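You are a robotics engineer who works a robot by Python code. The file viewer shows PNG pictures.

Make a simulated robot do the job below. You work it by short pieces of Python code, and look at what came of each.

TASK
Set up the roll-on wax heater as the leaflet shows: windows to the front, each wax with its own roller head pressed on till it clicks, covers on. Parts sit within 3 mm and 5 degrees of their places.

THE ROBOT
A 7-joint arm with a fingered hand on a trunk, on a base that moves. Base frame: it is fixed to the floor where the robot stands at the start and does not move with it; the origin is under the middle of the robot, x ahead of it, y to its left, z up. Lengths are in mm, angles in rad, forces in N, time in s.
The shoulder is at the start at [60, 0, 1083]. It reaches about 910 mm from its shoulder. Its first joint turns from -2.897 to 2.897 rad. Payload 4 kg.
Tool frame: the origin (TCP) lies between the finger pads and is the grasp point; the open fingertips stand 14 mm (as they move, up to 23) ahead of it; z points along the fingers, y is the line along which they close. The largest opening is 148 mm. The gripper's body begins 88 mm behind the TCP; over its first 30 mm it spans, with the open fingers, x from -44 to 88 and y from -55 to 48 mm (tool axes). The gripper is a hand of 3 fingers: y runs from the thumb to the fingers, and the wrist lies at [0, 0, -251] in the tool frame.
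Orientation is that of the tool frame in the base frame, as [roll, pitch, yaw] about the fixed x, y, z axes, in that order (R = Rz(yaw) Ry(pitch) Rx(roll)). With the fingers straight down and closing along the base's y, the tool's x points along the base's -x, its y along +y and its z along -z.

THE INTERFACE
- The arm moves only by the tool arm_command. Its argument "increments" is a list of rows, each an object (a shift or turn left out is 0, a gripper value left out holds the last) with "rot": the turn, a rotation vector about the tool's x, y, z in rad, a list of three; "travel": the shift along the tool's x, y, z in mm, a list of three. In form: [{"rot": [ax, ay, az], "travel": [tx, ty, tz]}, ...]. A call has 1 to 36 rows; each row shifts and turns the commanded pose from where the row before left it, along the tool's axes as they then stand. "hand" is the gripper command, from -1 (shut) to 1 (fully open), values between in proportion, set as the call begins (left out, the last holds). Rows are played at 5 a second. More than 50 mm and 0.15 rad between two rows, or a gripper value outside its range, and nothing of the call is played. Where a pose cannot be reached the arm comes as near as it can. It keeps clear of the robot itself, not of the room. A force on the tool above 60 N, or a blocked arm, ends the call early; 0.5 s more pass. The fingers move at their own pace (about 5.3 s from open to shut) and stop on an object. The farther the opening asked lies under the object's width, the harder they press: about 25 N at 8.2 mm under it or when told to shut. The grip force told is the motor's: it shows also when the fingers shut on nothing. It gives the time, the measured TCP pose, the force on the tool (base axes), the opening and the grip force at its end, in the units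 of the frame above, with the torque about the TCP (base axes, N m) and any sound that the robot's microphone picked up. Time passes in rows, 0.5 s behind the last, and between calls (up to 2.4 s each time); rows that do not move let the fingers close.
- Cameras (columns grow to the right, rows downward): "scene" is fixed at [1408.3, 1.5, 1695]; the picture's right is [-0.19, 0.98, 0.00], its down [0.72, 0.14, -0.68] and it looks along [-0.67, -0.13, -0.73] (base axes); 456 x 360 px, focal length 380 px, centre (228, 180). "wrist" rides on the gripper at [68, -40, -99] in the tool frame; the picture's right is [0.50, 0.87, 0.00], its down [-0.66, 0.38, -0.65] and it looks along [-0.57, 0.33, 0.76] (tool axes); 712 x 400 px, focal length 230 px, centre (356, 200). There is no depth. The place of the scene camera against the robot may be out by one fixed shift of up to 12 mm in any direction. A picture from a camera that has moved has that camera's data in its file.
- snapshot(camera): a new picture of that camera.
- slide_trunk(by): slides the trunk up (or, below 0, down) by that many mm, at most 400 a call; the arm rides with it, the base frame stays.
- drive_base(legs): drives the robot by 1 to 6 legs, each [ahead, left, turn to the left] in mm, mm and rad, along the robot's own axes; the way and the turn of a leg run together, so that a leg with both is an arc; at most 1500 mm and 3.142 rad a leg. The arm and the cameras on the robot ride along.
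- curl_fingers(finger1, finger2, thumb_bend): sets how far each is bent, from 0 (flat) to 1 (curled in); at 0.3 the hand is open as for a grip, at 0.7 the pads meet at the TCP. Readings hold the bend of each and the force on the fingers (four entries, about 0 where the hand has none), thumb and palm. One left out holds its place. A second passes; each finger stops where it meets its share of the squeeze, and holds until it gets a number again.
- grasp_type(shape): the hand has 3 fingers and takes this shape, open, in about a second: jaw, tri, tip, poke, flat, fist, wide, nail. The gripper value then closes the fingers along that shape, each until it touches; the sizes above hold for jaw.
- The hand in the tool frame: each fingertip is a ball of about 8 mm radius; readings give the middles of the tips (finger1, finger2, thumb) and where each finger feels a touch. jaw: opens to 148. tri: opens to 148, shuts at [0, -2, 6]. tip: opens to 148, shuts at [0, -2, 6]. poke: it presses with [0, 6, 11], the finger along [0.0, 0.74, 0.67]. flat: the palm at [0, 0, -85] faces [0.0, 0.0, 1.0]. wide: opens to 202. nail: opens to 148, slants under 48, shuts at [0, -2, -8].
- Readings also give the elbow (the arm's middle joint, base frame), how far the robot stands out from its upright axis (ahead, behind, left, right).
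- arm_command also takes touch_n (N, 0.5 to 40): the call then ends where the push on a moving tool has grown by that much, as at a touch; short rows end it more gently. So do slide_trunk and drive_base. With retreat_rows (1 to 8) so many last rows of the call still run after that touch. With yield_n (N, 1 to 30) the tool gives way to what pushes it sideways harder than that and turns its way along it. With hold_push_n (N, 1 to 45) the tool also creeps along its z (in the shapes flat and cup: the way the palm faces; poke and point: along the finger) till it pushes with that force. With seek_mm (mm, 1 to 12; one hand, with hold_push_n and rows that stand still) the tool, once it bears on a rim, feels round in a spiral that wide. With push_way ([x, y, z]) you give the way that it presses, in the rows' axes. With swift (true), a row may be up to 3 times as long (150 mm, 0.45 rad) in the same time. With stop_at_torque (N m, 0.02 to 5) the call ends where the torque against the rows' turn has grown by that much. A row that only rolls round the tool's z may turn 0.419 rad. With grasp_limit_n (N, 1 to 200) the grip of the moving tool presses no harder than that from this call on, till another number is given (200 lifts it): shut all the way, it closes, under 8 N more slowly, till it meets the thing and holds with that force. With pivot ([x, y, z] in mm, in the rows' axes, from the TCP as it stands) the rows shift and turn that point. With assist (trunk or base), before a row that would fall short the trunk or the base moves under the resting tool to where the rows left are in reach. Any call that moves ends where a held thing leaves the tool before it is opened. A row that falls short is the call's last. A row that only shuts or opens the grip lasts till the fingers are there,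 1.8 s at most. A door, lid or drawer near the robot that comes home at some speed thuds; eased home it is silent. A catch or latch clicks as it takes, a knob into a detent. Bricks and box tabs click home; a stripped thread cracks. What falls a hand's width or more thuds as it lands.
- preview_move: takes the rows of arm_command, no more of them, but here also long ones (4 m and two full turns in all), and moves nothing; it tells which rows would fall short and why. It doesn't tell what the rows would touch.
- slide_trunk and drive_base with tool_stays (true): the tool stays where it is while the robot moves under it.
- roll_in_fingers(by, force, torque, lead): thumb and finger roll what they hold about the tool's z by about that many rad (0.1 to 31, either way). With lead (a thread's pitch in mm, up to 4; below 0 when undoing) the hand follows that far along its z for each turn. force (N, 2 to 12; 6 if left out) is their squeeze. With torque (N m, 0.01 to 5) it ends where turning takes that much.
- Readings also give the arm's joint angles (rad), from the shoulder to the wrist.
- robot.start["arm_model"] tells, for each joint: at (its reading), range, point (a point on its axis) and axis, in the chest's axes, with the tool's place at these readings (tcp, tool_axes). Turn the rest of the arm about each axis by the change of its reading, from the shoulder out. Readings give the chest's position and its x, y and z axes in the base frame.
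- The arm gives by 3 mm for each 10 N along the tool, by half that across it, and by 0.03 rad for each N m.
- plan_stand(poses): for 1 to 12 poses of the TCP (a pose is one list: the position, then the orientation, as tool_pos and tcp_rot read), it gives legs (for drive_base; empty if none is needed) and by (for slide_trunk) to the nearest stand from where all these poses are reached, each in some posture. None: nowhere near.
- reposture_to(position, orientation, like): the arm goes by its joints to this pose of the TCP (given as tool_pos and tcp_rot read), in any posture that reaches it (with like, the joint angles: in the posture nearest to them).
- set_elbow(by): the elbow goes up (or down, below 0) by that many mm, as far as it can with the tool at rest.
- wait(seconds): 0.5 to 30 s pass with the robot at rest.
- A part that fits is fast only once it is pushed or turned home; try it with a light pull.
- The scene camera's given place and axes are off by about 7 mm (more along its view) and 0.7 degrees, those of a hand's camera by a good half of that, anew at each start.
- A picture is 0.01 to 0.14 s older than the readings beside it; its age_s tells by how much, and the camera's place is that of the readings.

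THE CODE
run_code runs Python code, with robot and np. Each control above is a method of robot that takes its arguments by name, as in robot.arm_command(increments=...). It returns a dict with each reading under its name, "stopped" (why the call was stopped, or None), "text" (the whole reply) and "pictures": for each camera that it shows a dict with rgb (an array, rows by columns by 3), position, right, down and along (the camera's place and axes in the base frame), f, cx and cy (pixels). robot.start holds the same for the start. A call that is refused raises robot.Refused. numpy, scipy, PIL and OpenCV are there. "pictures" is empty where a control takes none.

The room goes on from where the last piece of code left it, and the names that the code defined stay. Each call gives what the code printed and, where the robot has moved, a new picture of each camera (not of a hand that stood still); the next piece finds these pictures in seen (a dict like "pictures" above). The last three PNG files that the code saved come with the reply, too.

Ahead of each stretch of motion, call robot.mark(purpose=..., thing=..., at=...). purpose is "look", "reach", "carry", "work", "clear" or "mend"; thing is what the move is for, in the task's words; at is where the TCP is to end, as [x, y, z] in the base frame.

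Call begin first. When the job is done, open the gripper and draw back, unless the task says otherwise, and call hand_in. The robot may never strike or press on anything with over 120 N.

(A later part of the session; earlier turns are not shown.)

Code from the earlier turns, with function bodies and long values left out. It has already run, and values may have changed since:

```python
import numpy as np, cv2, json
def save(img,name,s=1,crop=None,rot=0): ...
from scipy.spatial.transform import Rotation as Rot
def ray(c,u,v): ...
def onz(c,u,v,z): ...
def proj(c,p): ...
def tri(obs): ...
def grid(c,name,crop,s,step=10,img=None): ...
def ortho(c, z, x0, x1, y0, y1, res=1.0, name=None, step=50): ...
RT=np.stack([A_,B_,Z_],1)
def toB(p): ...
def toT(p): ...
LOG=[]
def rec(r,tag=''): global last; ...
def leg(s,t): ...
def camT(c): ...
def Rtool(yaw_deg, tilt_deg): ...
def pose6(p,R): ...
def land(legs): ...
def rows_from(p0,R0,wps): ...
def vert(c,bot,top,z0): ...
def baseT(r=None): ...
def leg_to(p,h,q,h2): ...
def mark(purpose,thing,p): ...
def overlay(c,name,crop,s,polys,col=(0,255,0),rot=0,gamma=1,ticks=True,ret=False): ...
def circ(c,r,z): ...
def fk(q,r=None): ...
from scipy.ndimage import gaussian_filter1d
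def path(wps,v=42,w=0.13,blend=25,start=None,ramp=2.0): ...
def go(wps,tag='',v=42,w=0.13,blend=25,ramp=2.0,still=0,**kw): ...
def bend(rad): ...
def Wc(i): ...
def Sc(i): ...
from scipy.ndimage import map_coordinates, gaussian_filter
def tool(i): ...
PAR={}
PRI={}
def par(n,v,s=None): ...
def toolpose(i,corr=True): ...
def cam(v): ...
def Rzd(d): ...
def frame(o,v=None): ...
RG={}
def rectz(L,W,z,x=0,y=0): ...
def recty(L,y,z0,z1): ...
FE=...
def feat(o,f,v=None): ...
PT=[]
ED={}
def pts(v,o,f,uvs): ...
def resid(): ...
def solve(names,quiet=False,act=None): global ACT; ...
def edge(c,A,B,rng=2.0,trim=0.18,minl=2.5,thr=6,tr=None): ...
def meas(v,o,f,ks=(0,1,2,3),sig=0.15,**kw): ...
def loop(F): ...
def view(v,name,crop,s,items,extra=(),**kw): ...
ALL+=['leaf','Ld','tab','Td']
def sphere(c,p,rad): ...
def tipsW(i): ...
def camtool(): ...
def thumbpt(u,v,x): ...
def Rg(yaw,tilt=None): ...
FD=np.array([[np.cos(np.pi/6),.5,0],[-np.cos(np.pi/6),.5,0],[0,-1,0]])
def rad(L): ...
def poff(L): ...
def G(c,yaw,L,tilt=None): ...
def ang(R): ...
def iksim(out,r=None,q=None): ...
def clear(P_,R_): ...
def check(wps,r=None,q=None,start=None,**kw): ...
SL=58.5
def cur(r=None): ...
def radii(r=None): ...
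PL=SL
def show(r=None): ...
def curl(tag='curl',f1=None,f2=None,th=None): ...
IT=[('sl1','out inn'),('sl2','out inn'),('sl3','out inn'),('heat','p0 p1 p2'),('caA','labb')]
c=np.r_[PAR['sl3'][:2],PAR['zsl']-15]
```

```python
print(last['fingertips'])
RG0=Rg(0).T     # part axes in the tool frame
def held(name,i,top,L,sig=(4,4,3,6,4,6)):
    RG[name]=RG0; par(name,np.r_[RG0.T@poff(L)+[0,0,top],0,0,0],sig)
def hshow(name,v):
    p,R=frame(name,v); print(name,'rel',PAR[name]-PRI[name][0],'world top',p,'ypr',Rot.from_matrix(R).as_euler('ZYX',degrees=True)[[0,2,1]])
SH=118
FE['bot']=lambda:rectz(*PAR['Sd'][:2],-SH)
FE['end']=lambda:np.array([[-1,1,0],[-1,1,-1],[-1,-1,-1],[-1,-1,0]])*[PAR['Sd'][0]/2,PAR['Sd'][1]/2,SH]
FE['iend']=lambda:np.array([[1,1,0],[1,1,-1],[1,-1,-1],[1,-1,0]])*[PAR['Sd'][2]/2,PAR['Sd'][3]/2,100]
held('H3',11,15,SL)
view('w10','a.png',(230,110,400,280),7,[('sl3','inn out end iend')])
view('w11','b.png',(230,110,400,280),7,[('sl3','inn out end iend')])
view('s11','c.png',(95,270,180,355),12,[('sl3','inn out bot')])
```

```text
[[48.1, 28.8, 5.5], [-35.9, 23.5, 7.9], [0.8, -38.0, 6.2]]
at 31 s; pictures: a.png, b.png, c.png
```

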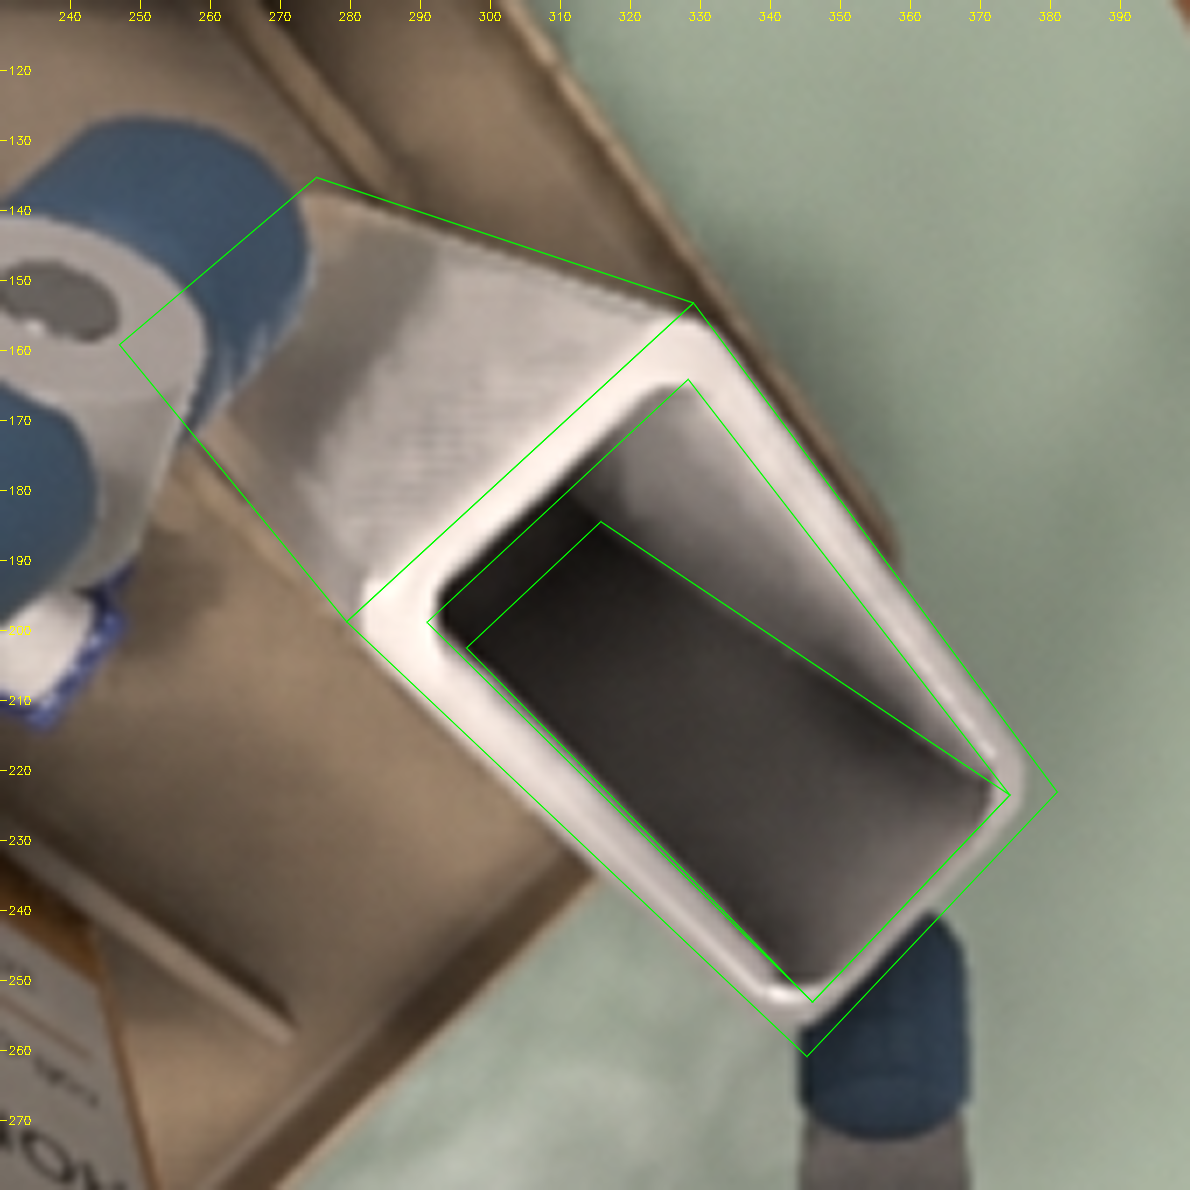

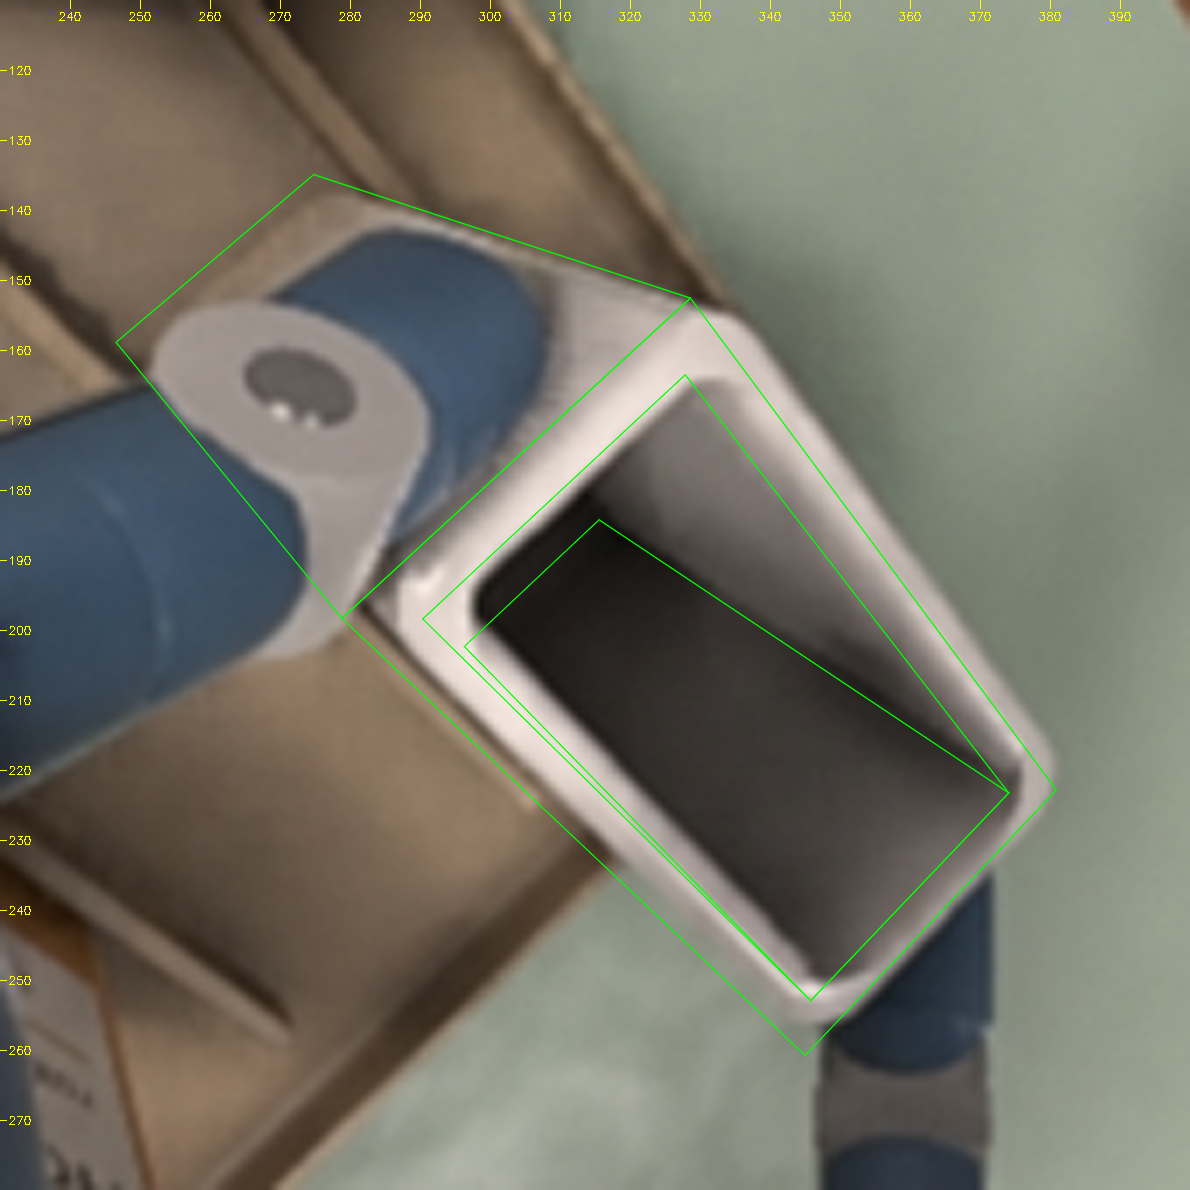

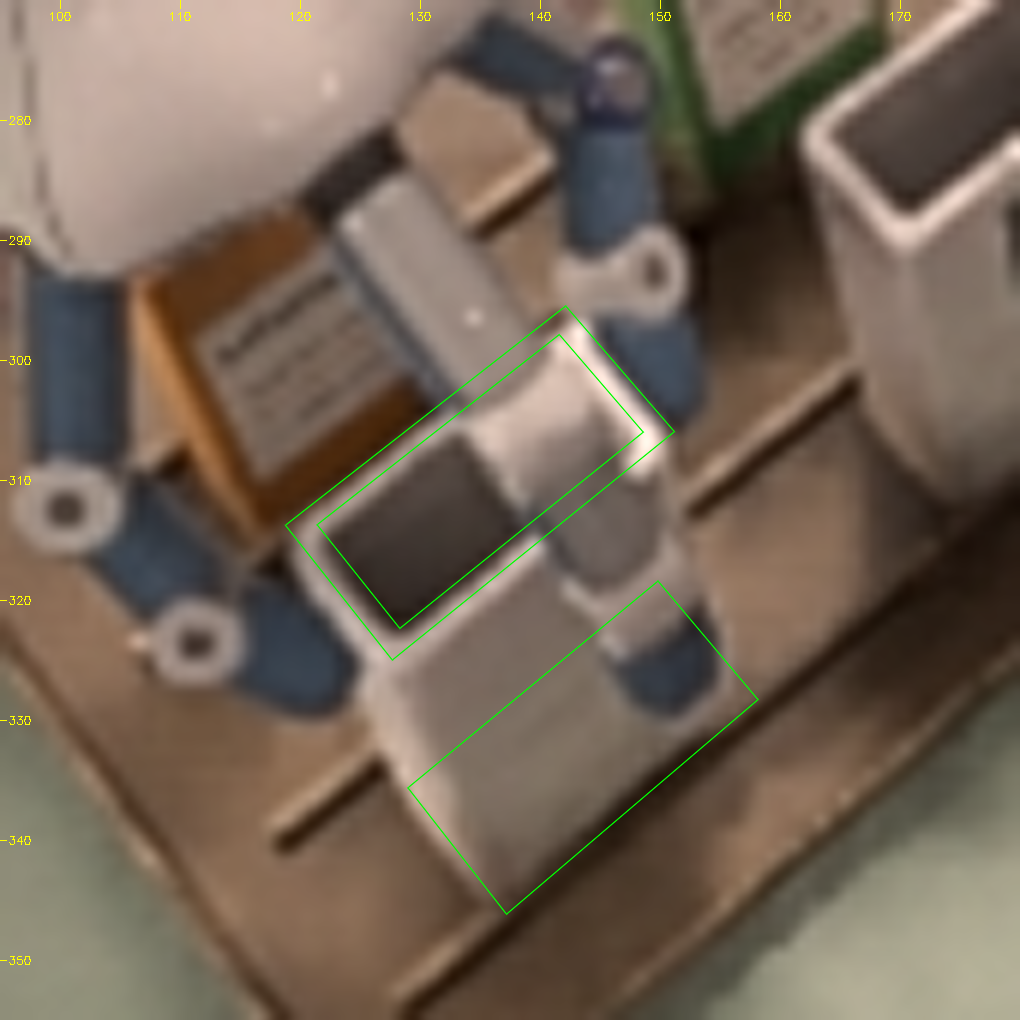

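```python
meas('w10','sl3','inn',rng=3);meas('w10','sl3','out',(0,1,2),rng=3)
def slot(k):
    p,R=frame('heat'); return p+R@[(k-1)*PAR['Pd'][2],0,0]
s=slot(2)
wp=[G(c+[0,0,142],-6.5,SL),G([790,315,c[2]+142],0,SL),G(s+[8,-3,103+60],0,SL),G(s+[0,-2,103+18],0,SL)]
res=check(wp,blend=18)
mark('carry','heater sleeve to the ALOE pocket',G(s+[0,0,75],0,SL)[0])
r=go(wp,'hover',blend=18,v=38,ramp=3)
```

```text
rows 16 clear blue/leaf [36. 73.] max reach 642 end elbow [ 665. -122. 1234.] q [-0.59  1.26 -1.04  0.94  1.17  0.76  0.75]
#12 stop: None pinch [700.26 332.66 967.25] ang [ 0.03 36.11 -0.05] F [-0.13 -0.18 -1.7 ] M [ 0.03  0.04 -0.01] elbow [ 663. -120. 1234.] chest z 1149.6 clear [178.  74.]
   r,z [[56.1, 5.5], [43.4, 7.5], [38.0, 6.2]] ff [0.0, 12.8, 0.0, 0.0, 12.9, 0.0] grip 12.6 q [-0.597, 1.269, -1.065, 0.935, 1.197, 0.763, 0.745]
    {'touch': [None, [-33.5, 18.0, 7.1], [-2.1, -34.0, 6.0]]}
at 35 s; pictures: scene, wrist
```

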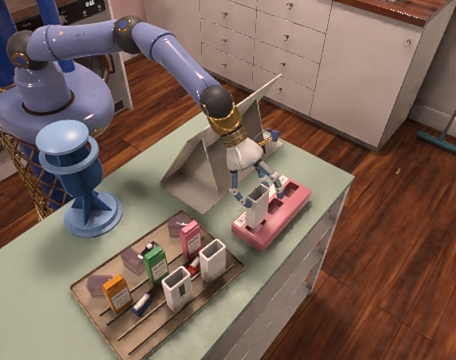

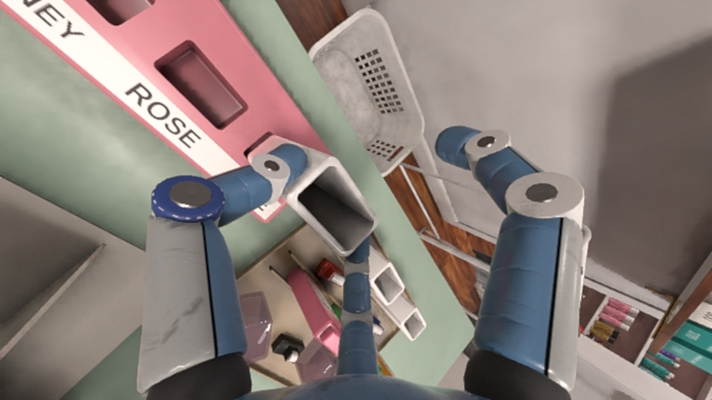

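```python
meas('w12','heat','p1',rng=3);meas('w12','heat','p0',(1,),rng=3);meas('w12','heat','p2',(3,),rng=2,tr=(0.15,0.6))
meas('w12','sl1','inn',rng=2);meas('w12','sl2','inn',rng=2)
solve(ALL)
meas('w12','H3','inn',rng=4)
solve(['H3'],act=['H3']);meas('w12','H3','inn',rng=2);meas('w12','H3','out',(0,1,2),rng=2);solve(['H3'],act=['H3']);hshow('H3','w12')
view('w12','a.png',(140,30,400,280),5,[('H3','inn out end iend'),('heat','p0 p1 p2')])
view('s12','c.png',(225,160,310,255),12,[('H3','inn out bot'),('heat','p0 p1 p2')])
overlay(cam('w12'),'b.png',(235,120,345,215),12,[])
```

```text
rms 0.96
  he [-0.23 -2.05 -2.79  2.28  2.56  5.44] +- [0.45 0.79 1.37 0.96 0.78 0.76]
  sc [ 3.32  2.73  5.2   5.01  3.43 -4.28] +- [2.04 2.52 2.79 1.78 1.86 1.59]
  ff [ 3.95 -1.02] +- [3.4  1.54]
  Sd [58.61 33.39 52.26 25.35] +- [0.13 0.09 0.11 0.07]
  Sw [ 15.02 -59.29 -10.69] +- [0.15 0.25 0.17]
  zsl [920.72] +- [1.45]
  zca [930.4] +- [10.47]
  Pd [59.65 34.1  84.71] +- [0.13 0.13 0.15]
  Cd [50.   24.25] +- [3.   0.47]
  Cl [ 40.69 -97.53 -36.08] +- [ 0.14 10.38 10.38]
  sl1 [872.51 328.23  -6.84] +- [0.4  0.63 0.35]
  sl2 [980.87 315.56 172.94] +- [0.4  0.61 0.27]
  sl3 [1090.88  302.34   -6.01] +- [0.39 0.59 0.14]
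  heat [614.65 333.67 846.42   0.18] +- [0.54 0.71 1.49 0.11]
  caH [1081.08  218.1    -6.42] +- [0.39 0.57 0.2 ]
  caA [971.79 230.94  -6.38] +- [0.39 0.59 0.44]
  caR [862.52 243.89  -6.76] +- [0.43 0.61 0.35]
  leaf [ 535.41  135.22 1067.25   -0.23] +- [0.67 1.05 1.53 0.16]
  Ld [ 418.04 -150.88 -259.88] +- [1.02 1.26 1.28]
  tab [954.94 137.73 799.33  -0.06] +- [6.51 1.23 1.85 0.11]
  Td [1300.95  617.67] +- [13.01  1.41]
  v0 [-0.12 -0.    0.08  0.12 -0.31  0.09] +- [0.38 0.38 0.37 0.67 0.67 0.67]
  v1 [-0.01 -0.07 -0.02 -0.07 -0.02 -0.06] +- [0.39 0.39 0.4  0.7  0.69 0.69]
  v10 [ 0.11  0.05 -0.01  0.14  0.13 -0.28] +- [0.27 0.24 0.26 0.7  0.69 0.69]
  v12 [ 0.45  0.15 -0.05  0.19  1.16  0.62] +- [0.36 0.32 0.28 0.69 0.64 0.59]
  v3 [ 0.02  0.1  -0.01  0.05 -0.02 -0.18] +- [0.36 0.38 0.36 0.59 0.65 0.62]
  v4 [-0.17  0.1   0.2   0.46  0.15  0.22] +- [0.34 0.37 0.35 0.6  0.65 0.6 ]
  v5 [-0.03 -0.19  0.51  1.01  0.87 -0.65] +- [0.31 0.32 0.32 0.64 0.61 0.54]
  v7 [-0.16 -0.46 -0.36 -0.43 -0.02  0.06] +- [0.31 0.28 0.27 0.64 0.68 0.68]
  v9 [-0.1   0.32 -0.37 -0.03 -0.65  0.75] +- [0.26 0.24 0.26 0.7  0.69 0.65]
rms 0.93
  H3 [  1.29 -12.48  -3.84   0.65  -4.96  -1.19] +- [0.29 0.07 0.49 1.48 0.55 0.32]
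rms 1.06
  H3 [  0.22 -12.67  -1.96  -1.15  -3.04  -1.  ] +- [0.2  0.05 0.33 0.85 0.33 0.21]
H3 rel [ 0.22  1.2   0.53 -1.15 -3.04 -1.  ] world top [700.92 333.98 982.74] ypr [-0.91 -1.01 -3.03]
at 35 s; pictures: a.png, c.png, b.png
```

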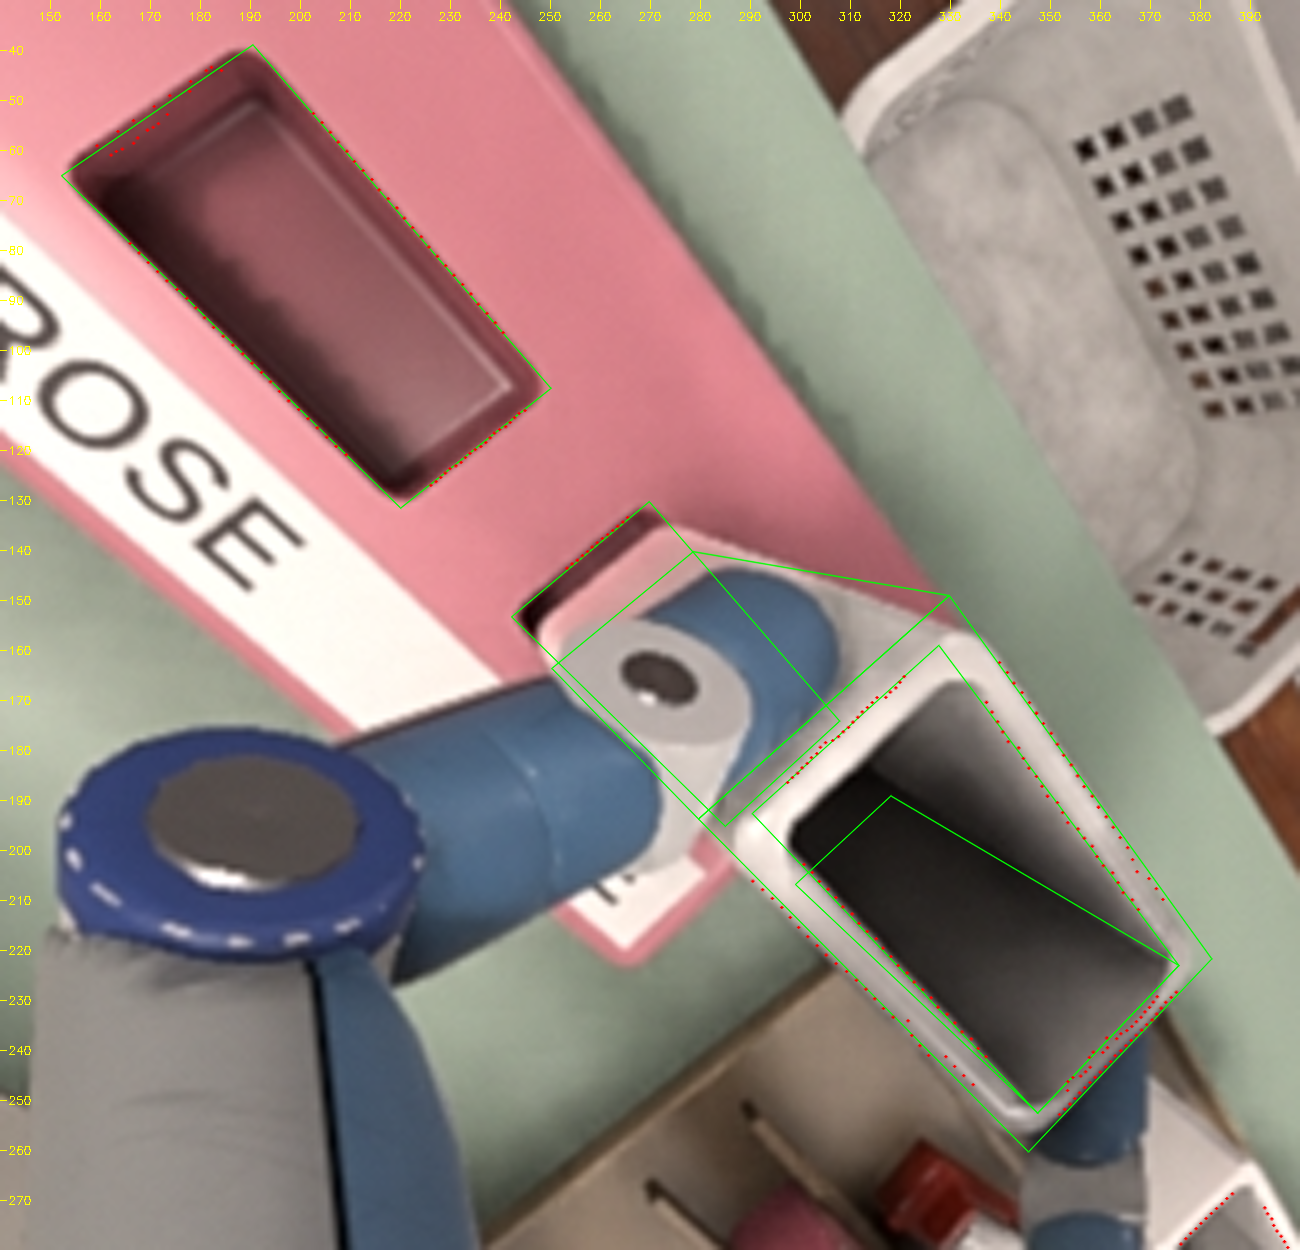

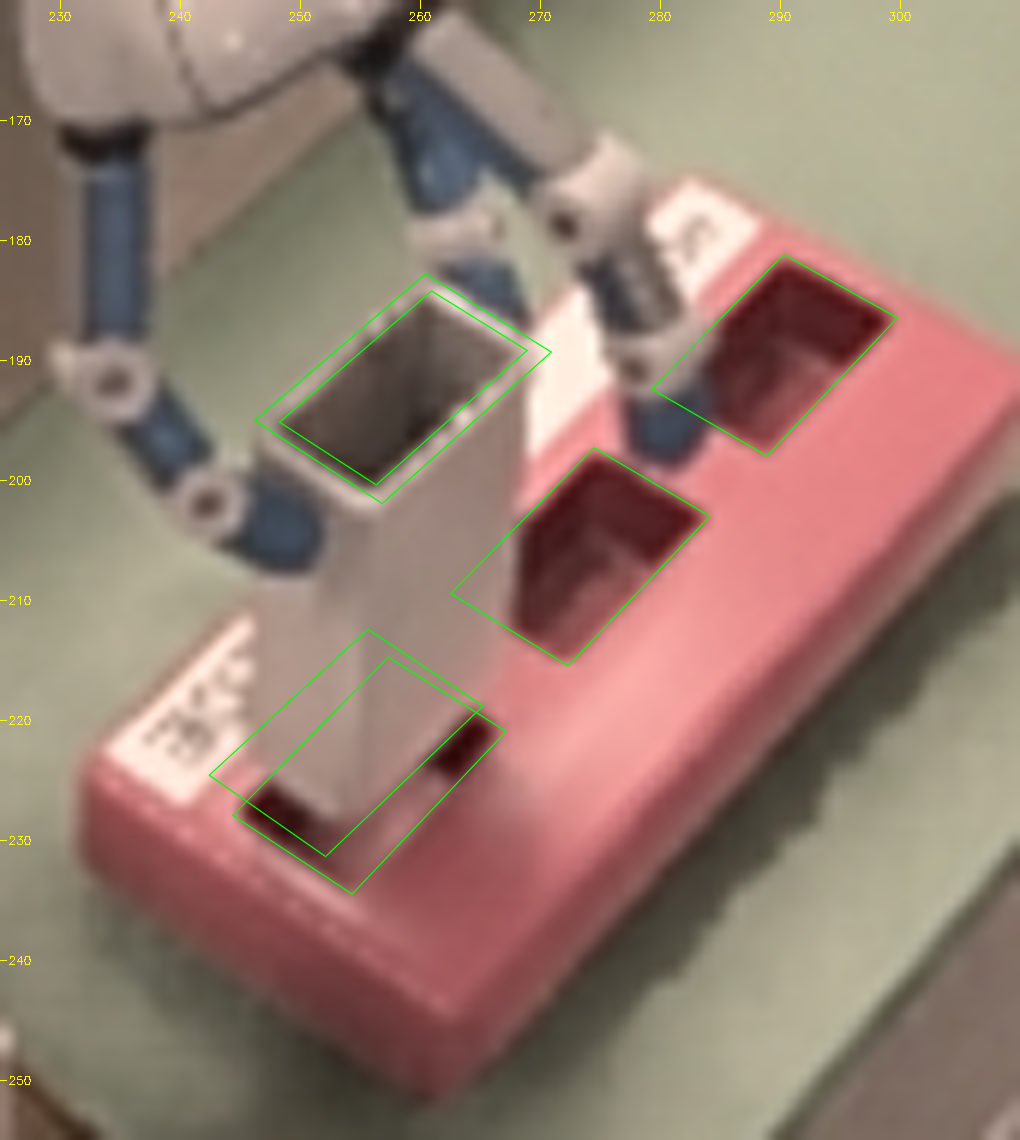

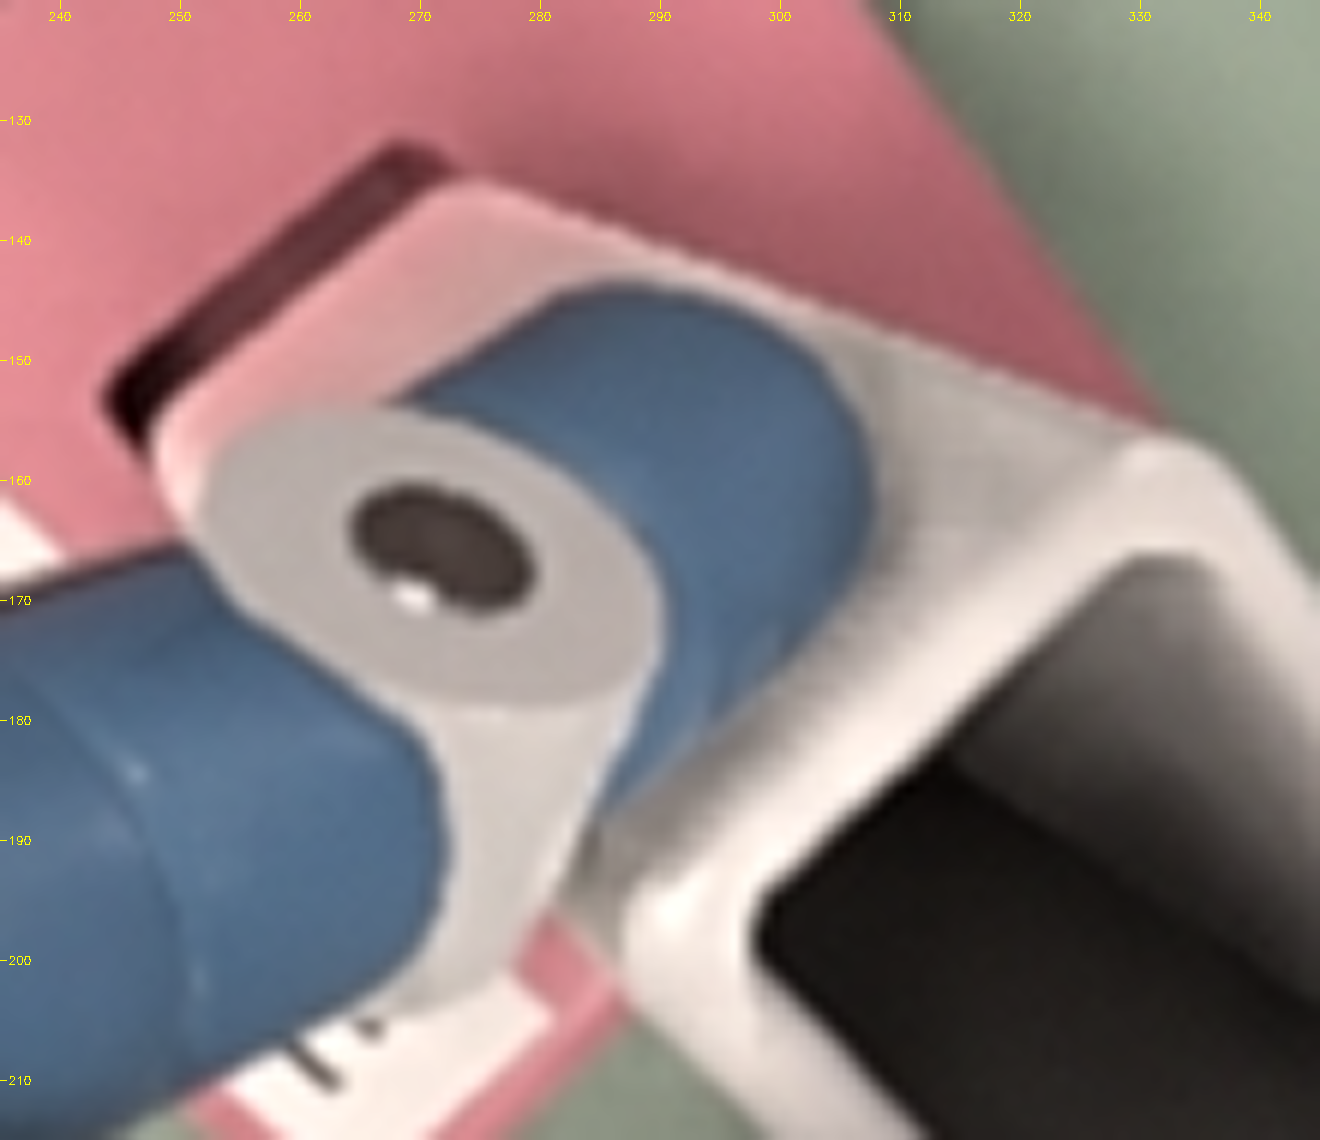

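```python
from scipy.ndimage import spline_filter
SPL={}
def spl(c):
    k=id(c['rgb'])
    if k not in SPL: SPL[k]=[spline_filter(c['rgb'][...,j].astype(float),3) for j in range(3)]
    return SPL[k]
def edge(c,A,B,rng=2.0,trim=0.2,minl=2.5,thr=5,tr=None,pol=0,ctr=None):
    a,b=proj(c,np.array([A,B])); L=np.linalg.norm(b-a)
    if L<minl: return None
    t=(b-a)/L; n=np.array([-t[1],t[0]])
    if ctr is not None and (proj(c,ctr)-a)@n<0: n=-n
    t0,t1=tr or (trim,1-trim)
    ss=np.linspace(t0*L,t1*L,int(np.clip(L*(t1-t0)/1.2,3,24)))
    off=np.arange(-rng-1,rng+1.01,0.1)
    Gd=a+ss[:,None,None]*t+off[None,:,None]*n
    Hh,Ww=c['rgb'].shape[:2]
    I=np.stack([map_coordinates(s,[Gd[...,1]-.5,Gd[...,0]-.5],order=3,prefilter=False,mode='nearest') for s in spl(c)],-1)
    D=gaussian_filter1d(I,5,axis=1,order=1,mode='nearest')*10
    if np.ndim(pol)==0: g=np.linalg.norm(D,axis=2) if pol==0 else pol*D.sum(2)/1.73
    else: g=D@(np.array(pol)/np.linalg.norm(pol))
    E=[];O=[];S=[]
    for i in range(len(ss)):
        if Gd[i].min()<1 or Gd[i,:,0].max()>Ww-1 or Gd[i,:,1].max()>Hh-1: continue
        gi=g[i]; pk=[j for j in range(10,len(off)-10) if gi[j]>=gi[j-1] and gi[j]>gi[j+1] and gi[j]>thr]
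        if not pk: continue
        j=max(pk,key=lambda j:gi[j]*np.exp(-0.5*(off[j]/(1.2*rng))**2))
        E.append(Gd[i,j]);O.append(off[j]);S.append(ss[i])
    if len(E)<3: return None
    E,O,S=np.array(E),np.array(O),np.array(S)
    if len(E)>=6:
        sl=np.median([(O[i]-O[j])/(S[i]-S[j]) for i in range(len(S)) for j in range(i)]); d=O-sl*S; E=E[np.abs(d-np.median(d))<0.6]
    return E if len(E)>=3 else None
POL=dict(inn=-1,out=1,win=-1,p0=-1,p1=-1,p2=-1,labf=(0.3,0.6,1),labb=(0.3,0.6,1),strip=1)
MS={}
def meas(v,o,f,ks=(0,1,2,3),sig=0.15,**kw):
    c=cam(v);F=feat(o,f,v); kw.setdefault('pol',POL.get(f,0))
    PT[:]=[p for p in PT if p[:3]!=(v,o,f)]
    for k in ks:
        E=edge(c,F[k],F[(k+1)%len(F)],ctr=F.mean(0),**kw)
        if E is None: ED.pop((v,o,f,k),None); continue
        dist=np.linalg.norm(F.mean(0)-c['position']); s=np.hypot(sig,0.12*c['f']/dist)
        ED[(v,o,f,k)]=(E,1/s/np.sqrt(max(len(E),8))*1.2); MS[(v,o,f,k)]=dict(kw,sig=sig)
keys=[k for k in ED if k[1]!='H3']
for k in list(ED):
    if k[1]=='H3': ED.pop(k)
for v,o,f,k in keys:
    if f=='out' and v in('w9','w10') and k==3: ED.pop((v,o,f,k)); continue
    meas(v,o,f,(k,),rng=3.5 if v in('w9','w10') else 2 if v in ('w7','w12') else 1.2,**(dict(tr=(0.2,0.8)) if (v,f)==('w12','p2') else {}))
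par('Sh',[118,5],[8,1])
FE['bot']=lambda:rectz(*PAR['Sd'][:2],-PAR['Sh'][0])
def sil(L,W,z0,z1,rho):
    sa,ca=np.sin(np.radians(34)),np.cos(np.radians(34))
    b=[-L/2+rho-rho*sa,W/2-rho+rho*ca]; f=[-L/2+rho,-W/2]
    return np.array([b+[z0],b+[z1],f+[z1],f+[z0]])
FE['end']=lambda:sil(*PAR['Sd'][:2],0,-PAR['Sh'][0],PAR['Sh'][1])
meas('w10','sl3','end',(0,),rng=3,pol=1,tr=(0.1,0.9))
meas('w7','sl3','bot',(0,),rng=3,pol=(0,0.3,1),thr=2)
meas('w9','sl2','bot',(3,),rng=3,pol=1)
ALL+=['Sh']
solve(ALL)
view('w7','a.png',(300,20,440,170),8,[('sl3','inn out bot')])
view('w10','b.png',(230,110,400,280),7,[('sl3','inn out end bot')])
view('s4','c.png',(110,230,240,355),9,[(o,'inn out bot') for o in('sl1','sl2','sl3')])
```

```text
rms 0.51
  he [-0.26 -1.81 -1.62  3.27  2.76  5.19] +- [0.46 0.79 1.34 0.87 0.77 0.77]
  sc [ 3.73  3.15  2.95  6.96  3.23 -4.5 ] +- [2.14 2.6  2.83 1.86 1.95 1.64]
  ff [ 2.1  -6.34] +- [3.48 1.34]
  Sd [59.32 33.95 51.55 25.24] +- [0.16 0.11 0.12 0.09]
  Sw [ 14.83 -58.87 -10.28] +- [0.18 0.29 0.2 ]
  zsl [920.1] +- [1.46]
  zca [930.44] +- [10.48]
  Pd [60.37 34.06 84.76] +- [0.14 0.15 0.15]
  Cd [50.   24.56] +- [3.   0.51]
  Cl [ 40.73 -97.65 -35.96] +- [ 0.16 10.38 10.38]
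  sl1 [872.35 328.3   -6.89] +- [0.39 0.63 0.38]
  sl2 [981.46 315.4  172.79] +- [0.37 0.62 0.35]
  sl3 [1091.05  302.34   -6.47] +- [0.38 0.59 0.2 ]
  heat [614.51 333.44 846.38   0.12] +- [0.54 0.72 1.5  0.11]
  caH [1081.28  218.05   -6.4 ] +- [0.37 0.58 0.25]
  caA [971.99 230.91  -6.51] +- [0.38 0.6  0.49]
  caR [862.78 243.79  -6.79] +- [0.42 0.62 0.37]
  leaf [ 535.25  134.94 1067.49   -0.21] +- [0.67 1.05 1.53 0.16]
  Ld [ 418.59 -151.3  -259.9 ] +- [1.04 1.27 1.29]
  tab [957.62 137.99 799.83  -0.  ] +- [6.57 1.24 1.86 0.11]
  Td [1307.52  618.45] +- [13.14  1.42]
  Sh [116.68   4.99] +- [0.53 0.4 ]
  v0 [-0.14 -0.06  0.07  0.07 -0.29  0.08] +- [0.38 0.38 0.37 0.67 0.67 0.67]
  v1 [-0.01 -0.08 -0.02 -0.08  0.   -0.07] +- [0.4  0.39 0.4  0.7  0.69 0.69]
  v10 [ 0.12  0.2  -0.09  0.04  0.12 -0.08] +- [0.28 0.24 0.28 0.69 0.69 0.7 ]
  v12 [ 0.31 -0.03  0.26 -0.03 -0.41  0.19] +- [0.36 0.32 0.29 0.69 0.63 0.59]
  v3 [-0.1   0.07 -0.2  -0.31  0.17 -0.04] +- [0.36 0.38 0.36 0.6  0.65 0.62]
  v4 [-0.27  0.04  0.05  0.09  0.11  0.46] +- [0.34 0.37 0.35 0.6  0.65 0.61]
  v5 [ 0.44  0.28  0.41  0.54  0.52 -0.73] +- [0.3  0.32 0.32 0.65 0.61 0.55]
  v7 [-0.23 -0.71 -0.73 -0.35 -0.16  0.22] +- [0.32 0.28 0.29 0.66 0.68 0.68]
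  v9 [-0.13  0.29  0.24  0.09  0.72  0.19] +- [0.28 0.24 0.28 0.7  0.66 0.66]
at 35 s; pictures: a.png, b.png, c.png
```

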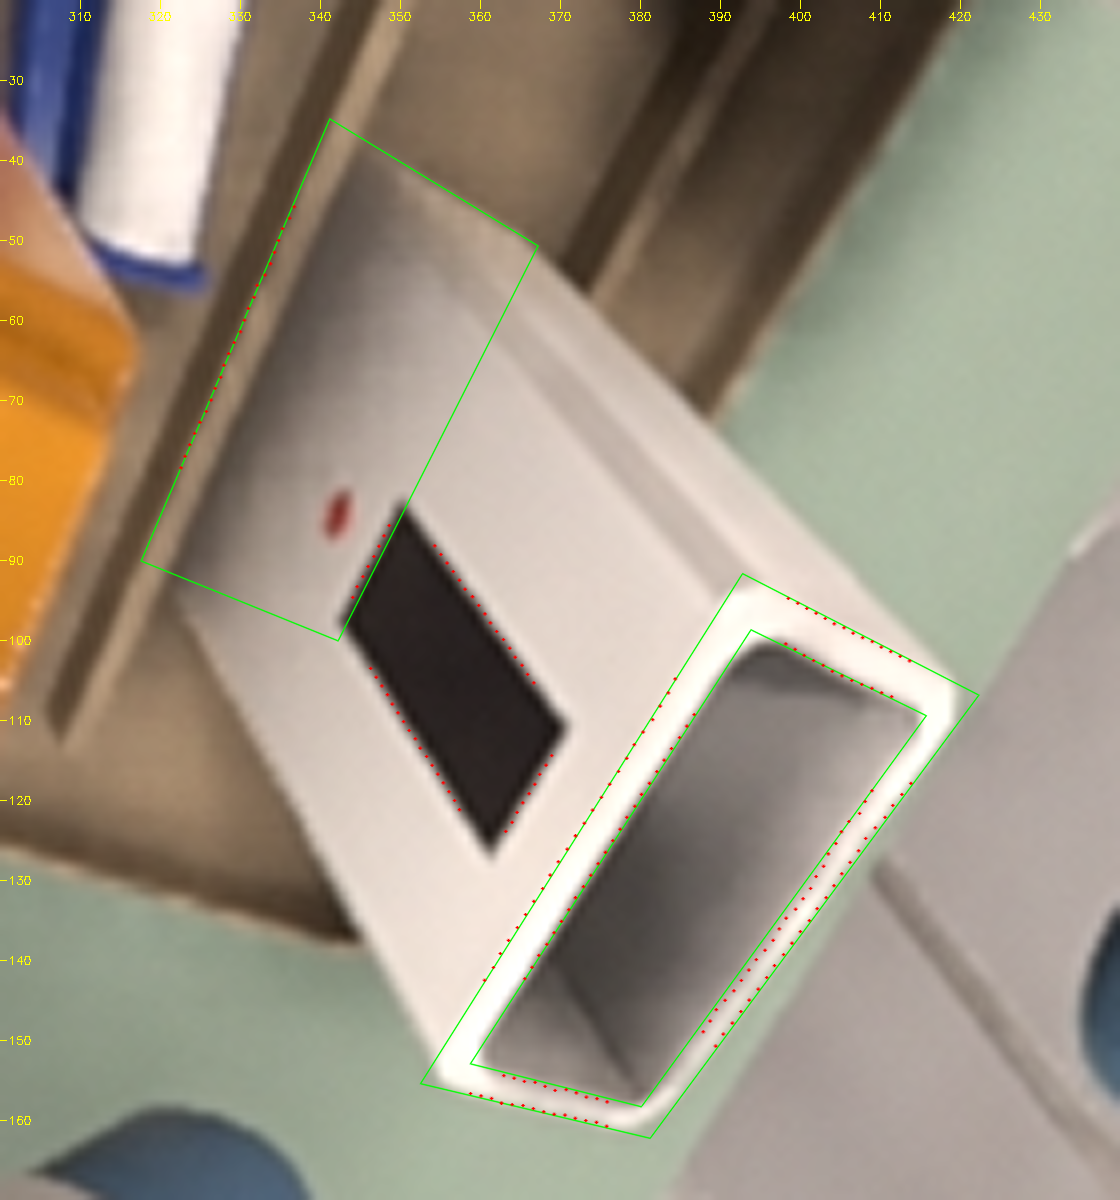

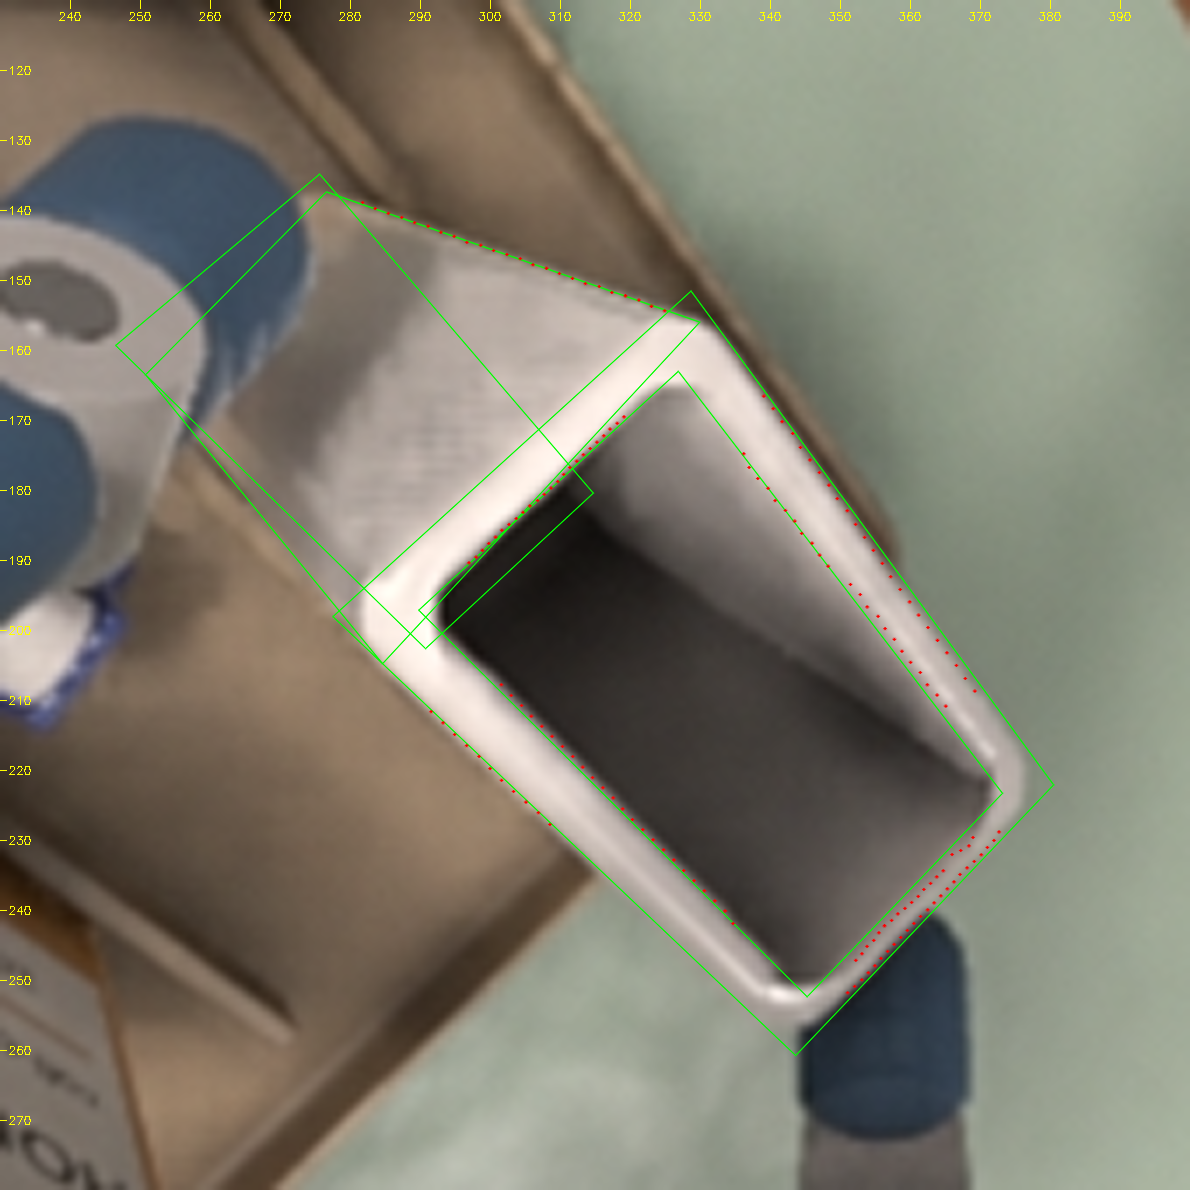

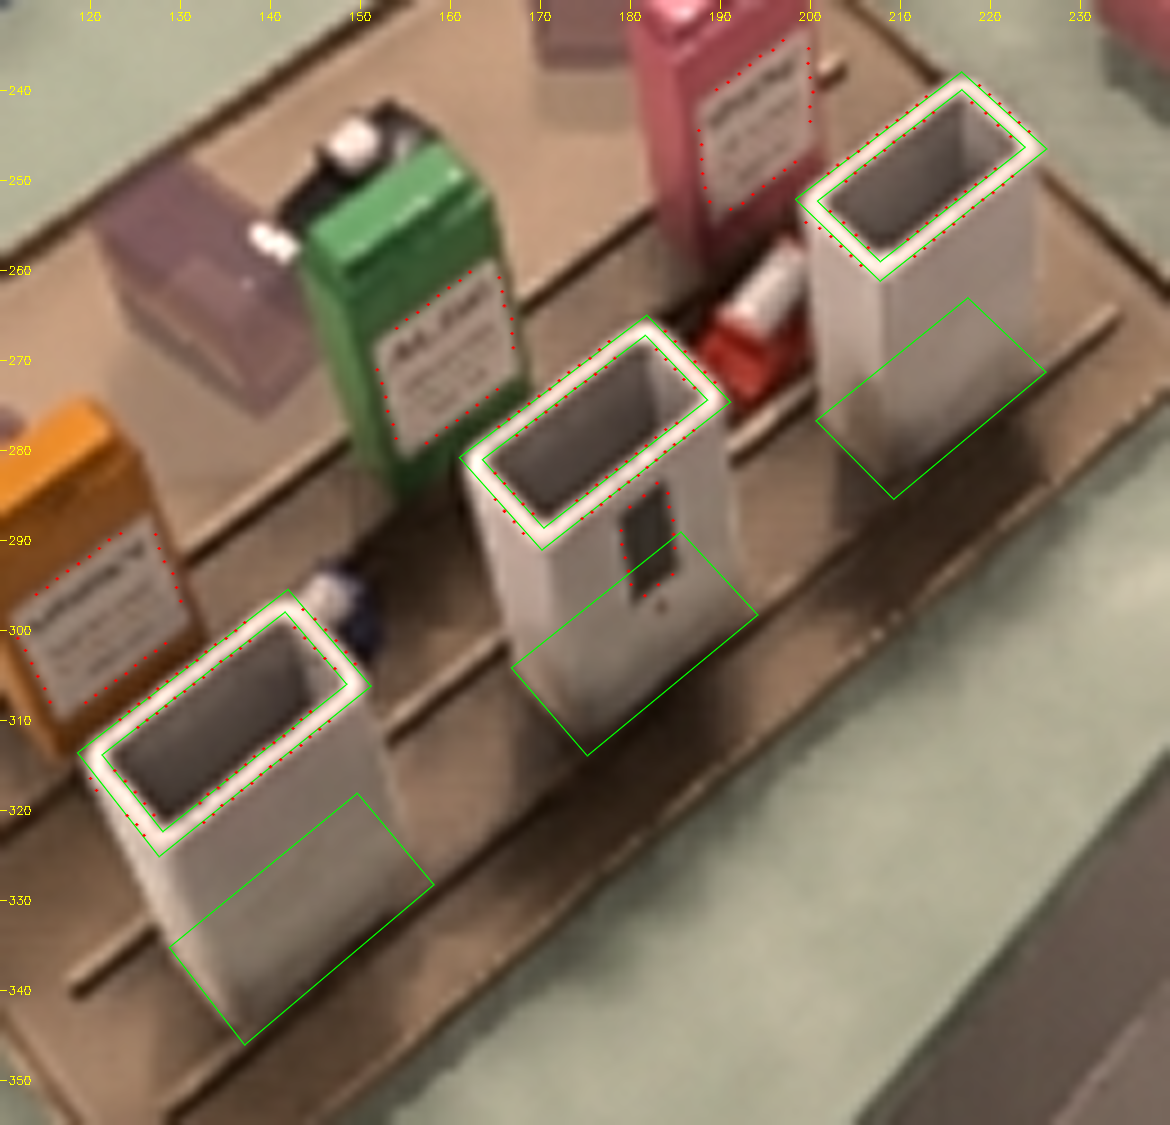

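```python
ED.pop(('w7','sl3','bot',0)); PRI['ff'][1][:]=0.002; PRI['Sh'][0][0]=116.5;PRI['Sh'][1][0]=2
solve(ALL,quiet=True); print(PAR['he'],PAR['Sh'],PAR['heat'],PAR['Pd'],PAR['zsl'])
def fit_sleeve(H,v,bot=True):
    for rg in (6,3,2):
        meas(v,H,'inn',rng=rg);meas(v,H,'out',(0,1,2),rng=rg)
        meas(v,H,'end',(0,),rng=rg,pol=(0.5,1,1),tr=(0.1,0.9 if bot else 0.6))
        if bot: meas(v,H,'bot',(3,),rng=rg,pol=1,tr=(0.25,0.75))
        solve([H],act=[H],quiet=rg>2)
    hshow(H,v); p,R=frame(H,v); print(' bottom',p+R@[0,0,-PAR['Sh'][0]])
held('H3',12,15,SL,sig=(4,4,1.5,6,3,6)); PAR['H3'][1]+=2
fit_sleeve('H3','w12'); print('slot',slot(2))
view('w12','a.png',(230,110,400,280),7,[('H3','inn out end bot'),('heat','p2')])
view('s12','c.png',(225,160,310,255),12,[('H3','inn out bot'),('heat','p2')])
```

```text
[-0.17 -1.81 -2.44  0.    0.    0.01] [119.53   5.02] [614.48 333.45 846.85   0.11] [60.38 34.05 84.78] [920.54]
rms 0.62
  H3 [  2.99 -12.75  -2.48  -0.27   1.62  -0.43] +- [0.17 0.07 0.24 0.21 0.09 0.35]
H3 rel [ 2.99  1.13  0.02 -0.27  1.62 -0.43] world top [703.59 333.79 982.55] ypr [-0.39 -0.17  1.55]
 bottom [700.37 333.45 863.06]
slot [699.26 333.6  846.85]
at 35 s; pictures: a.png, c.png
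```

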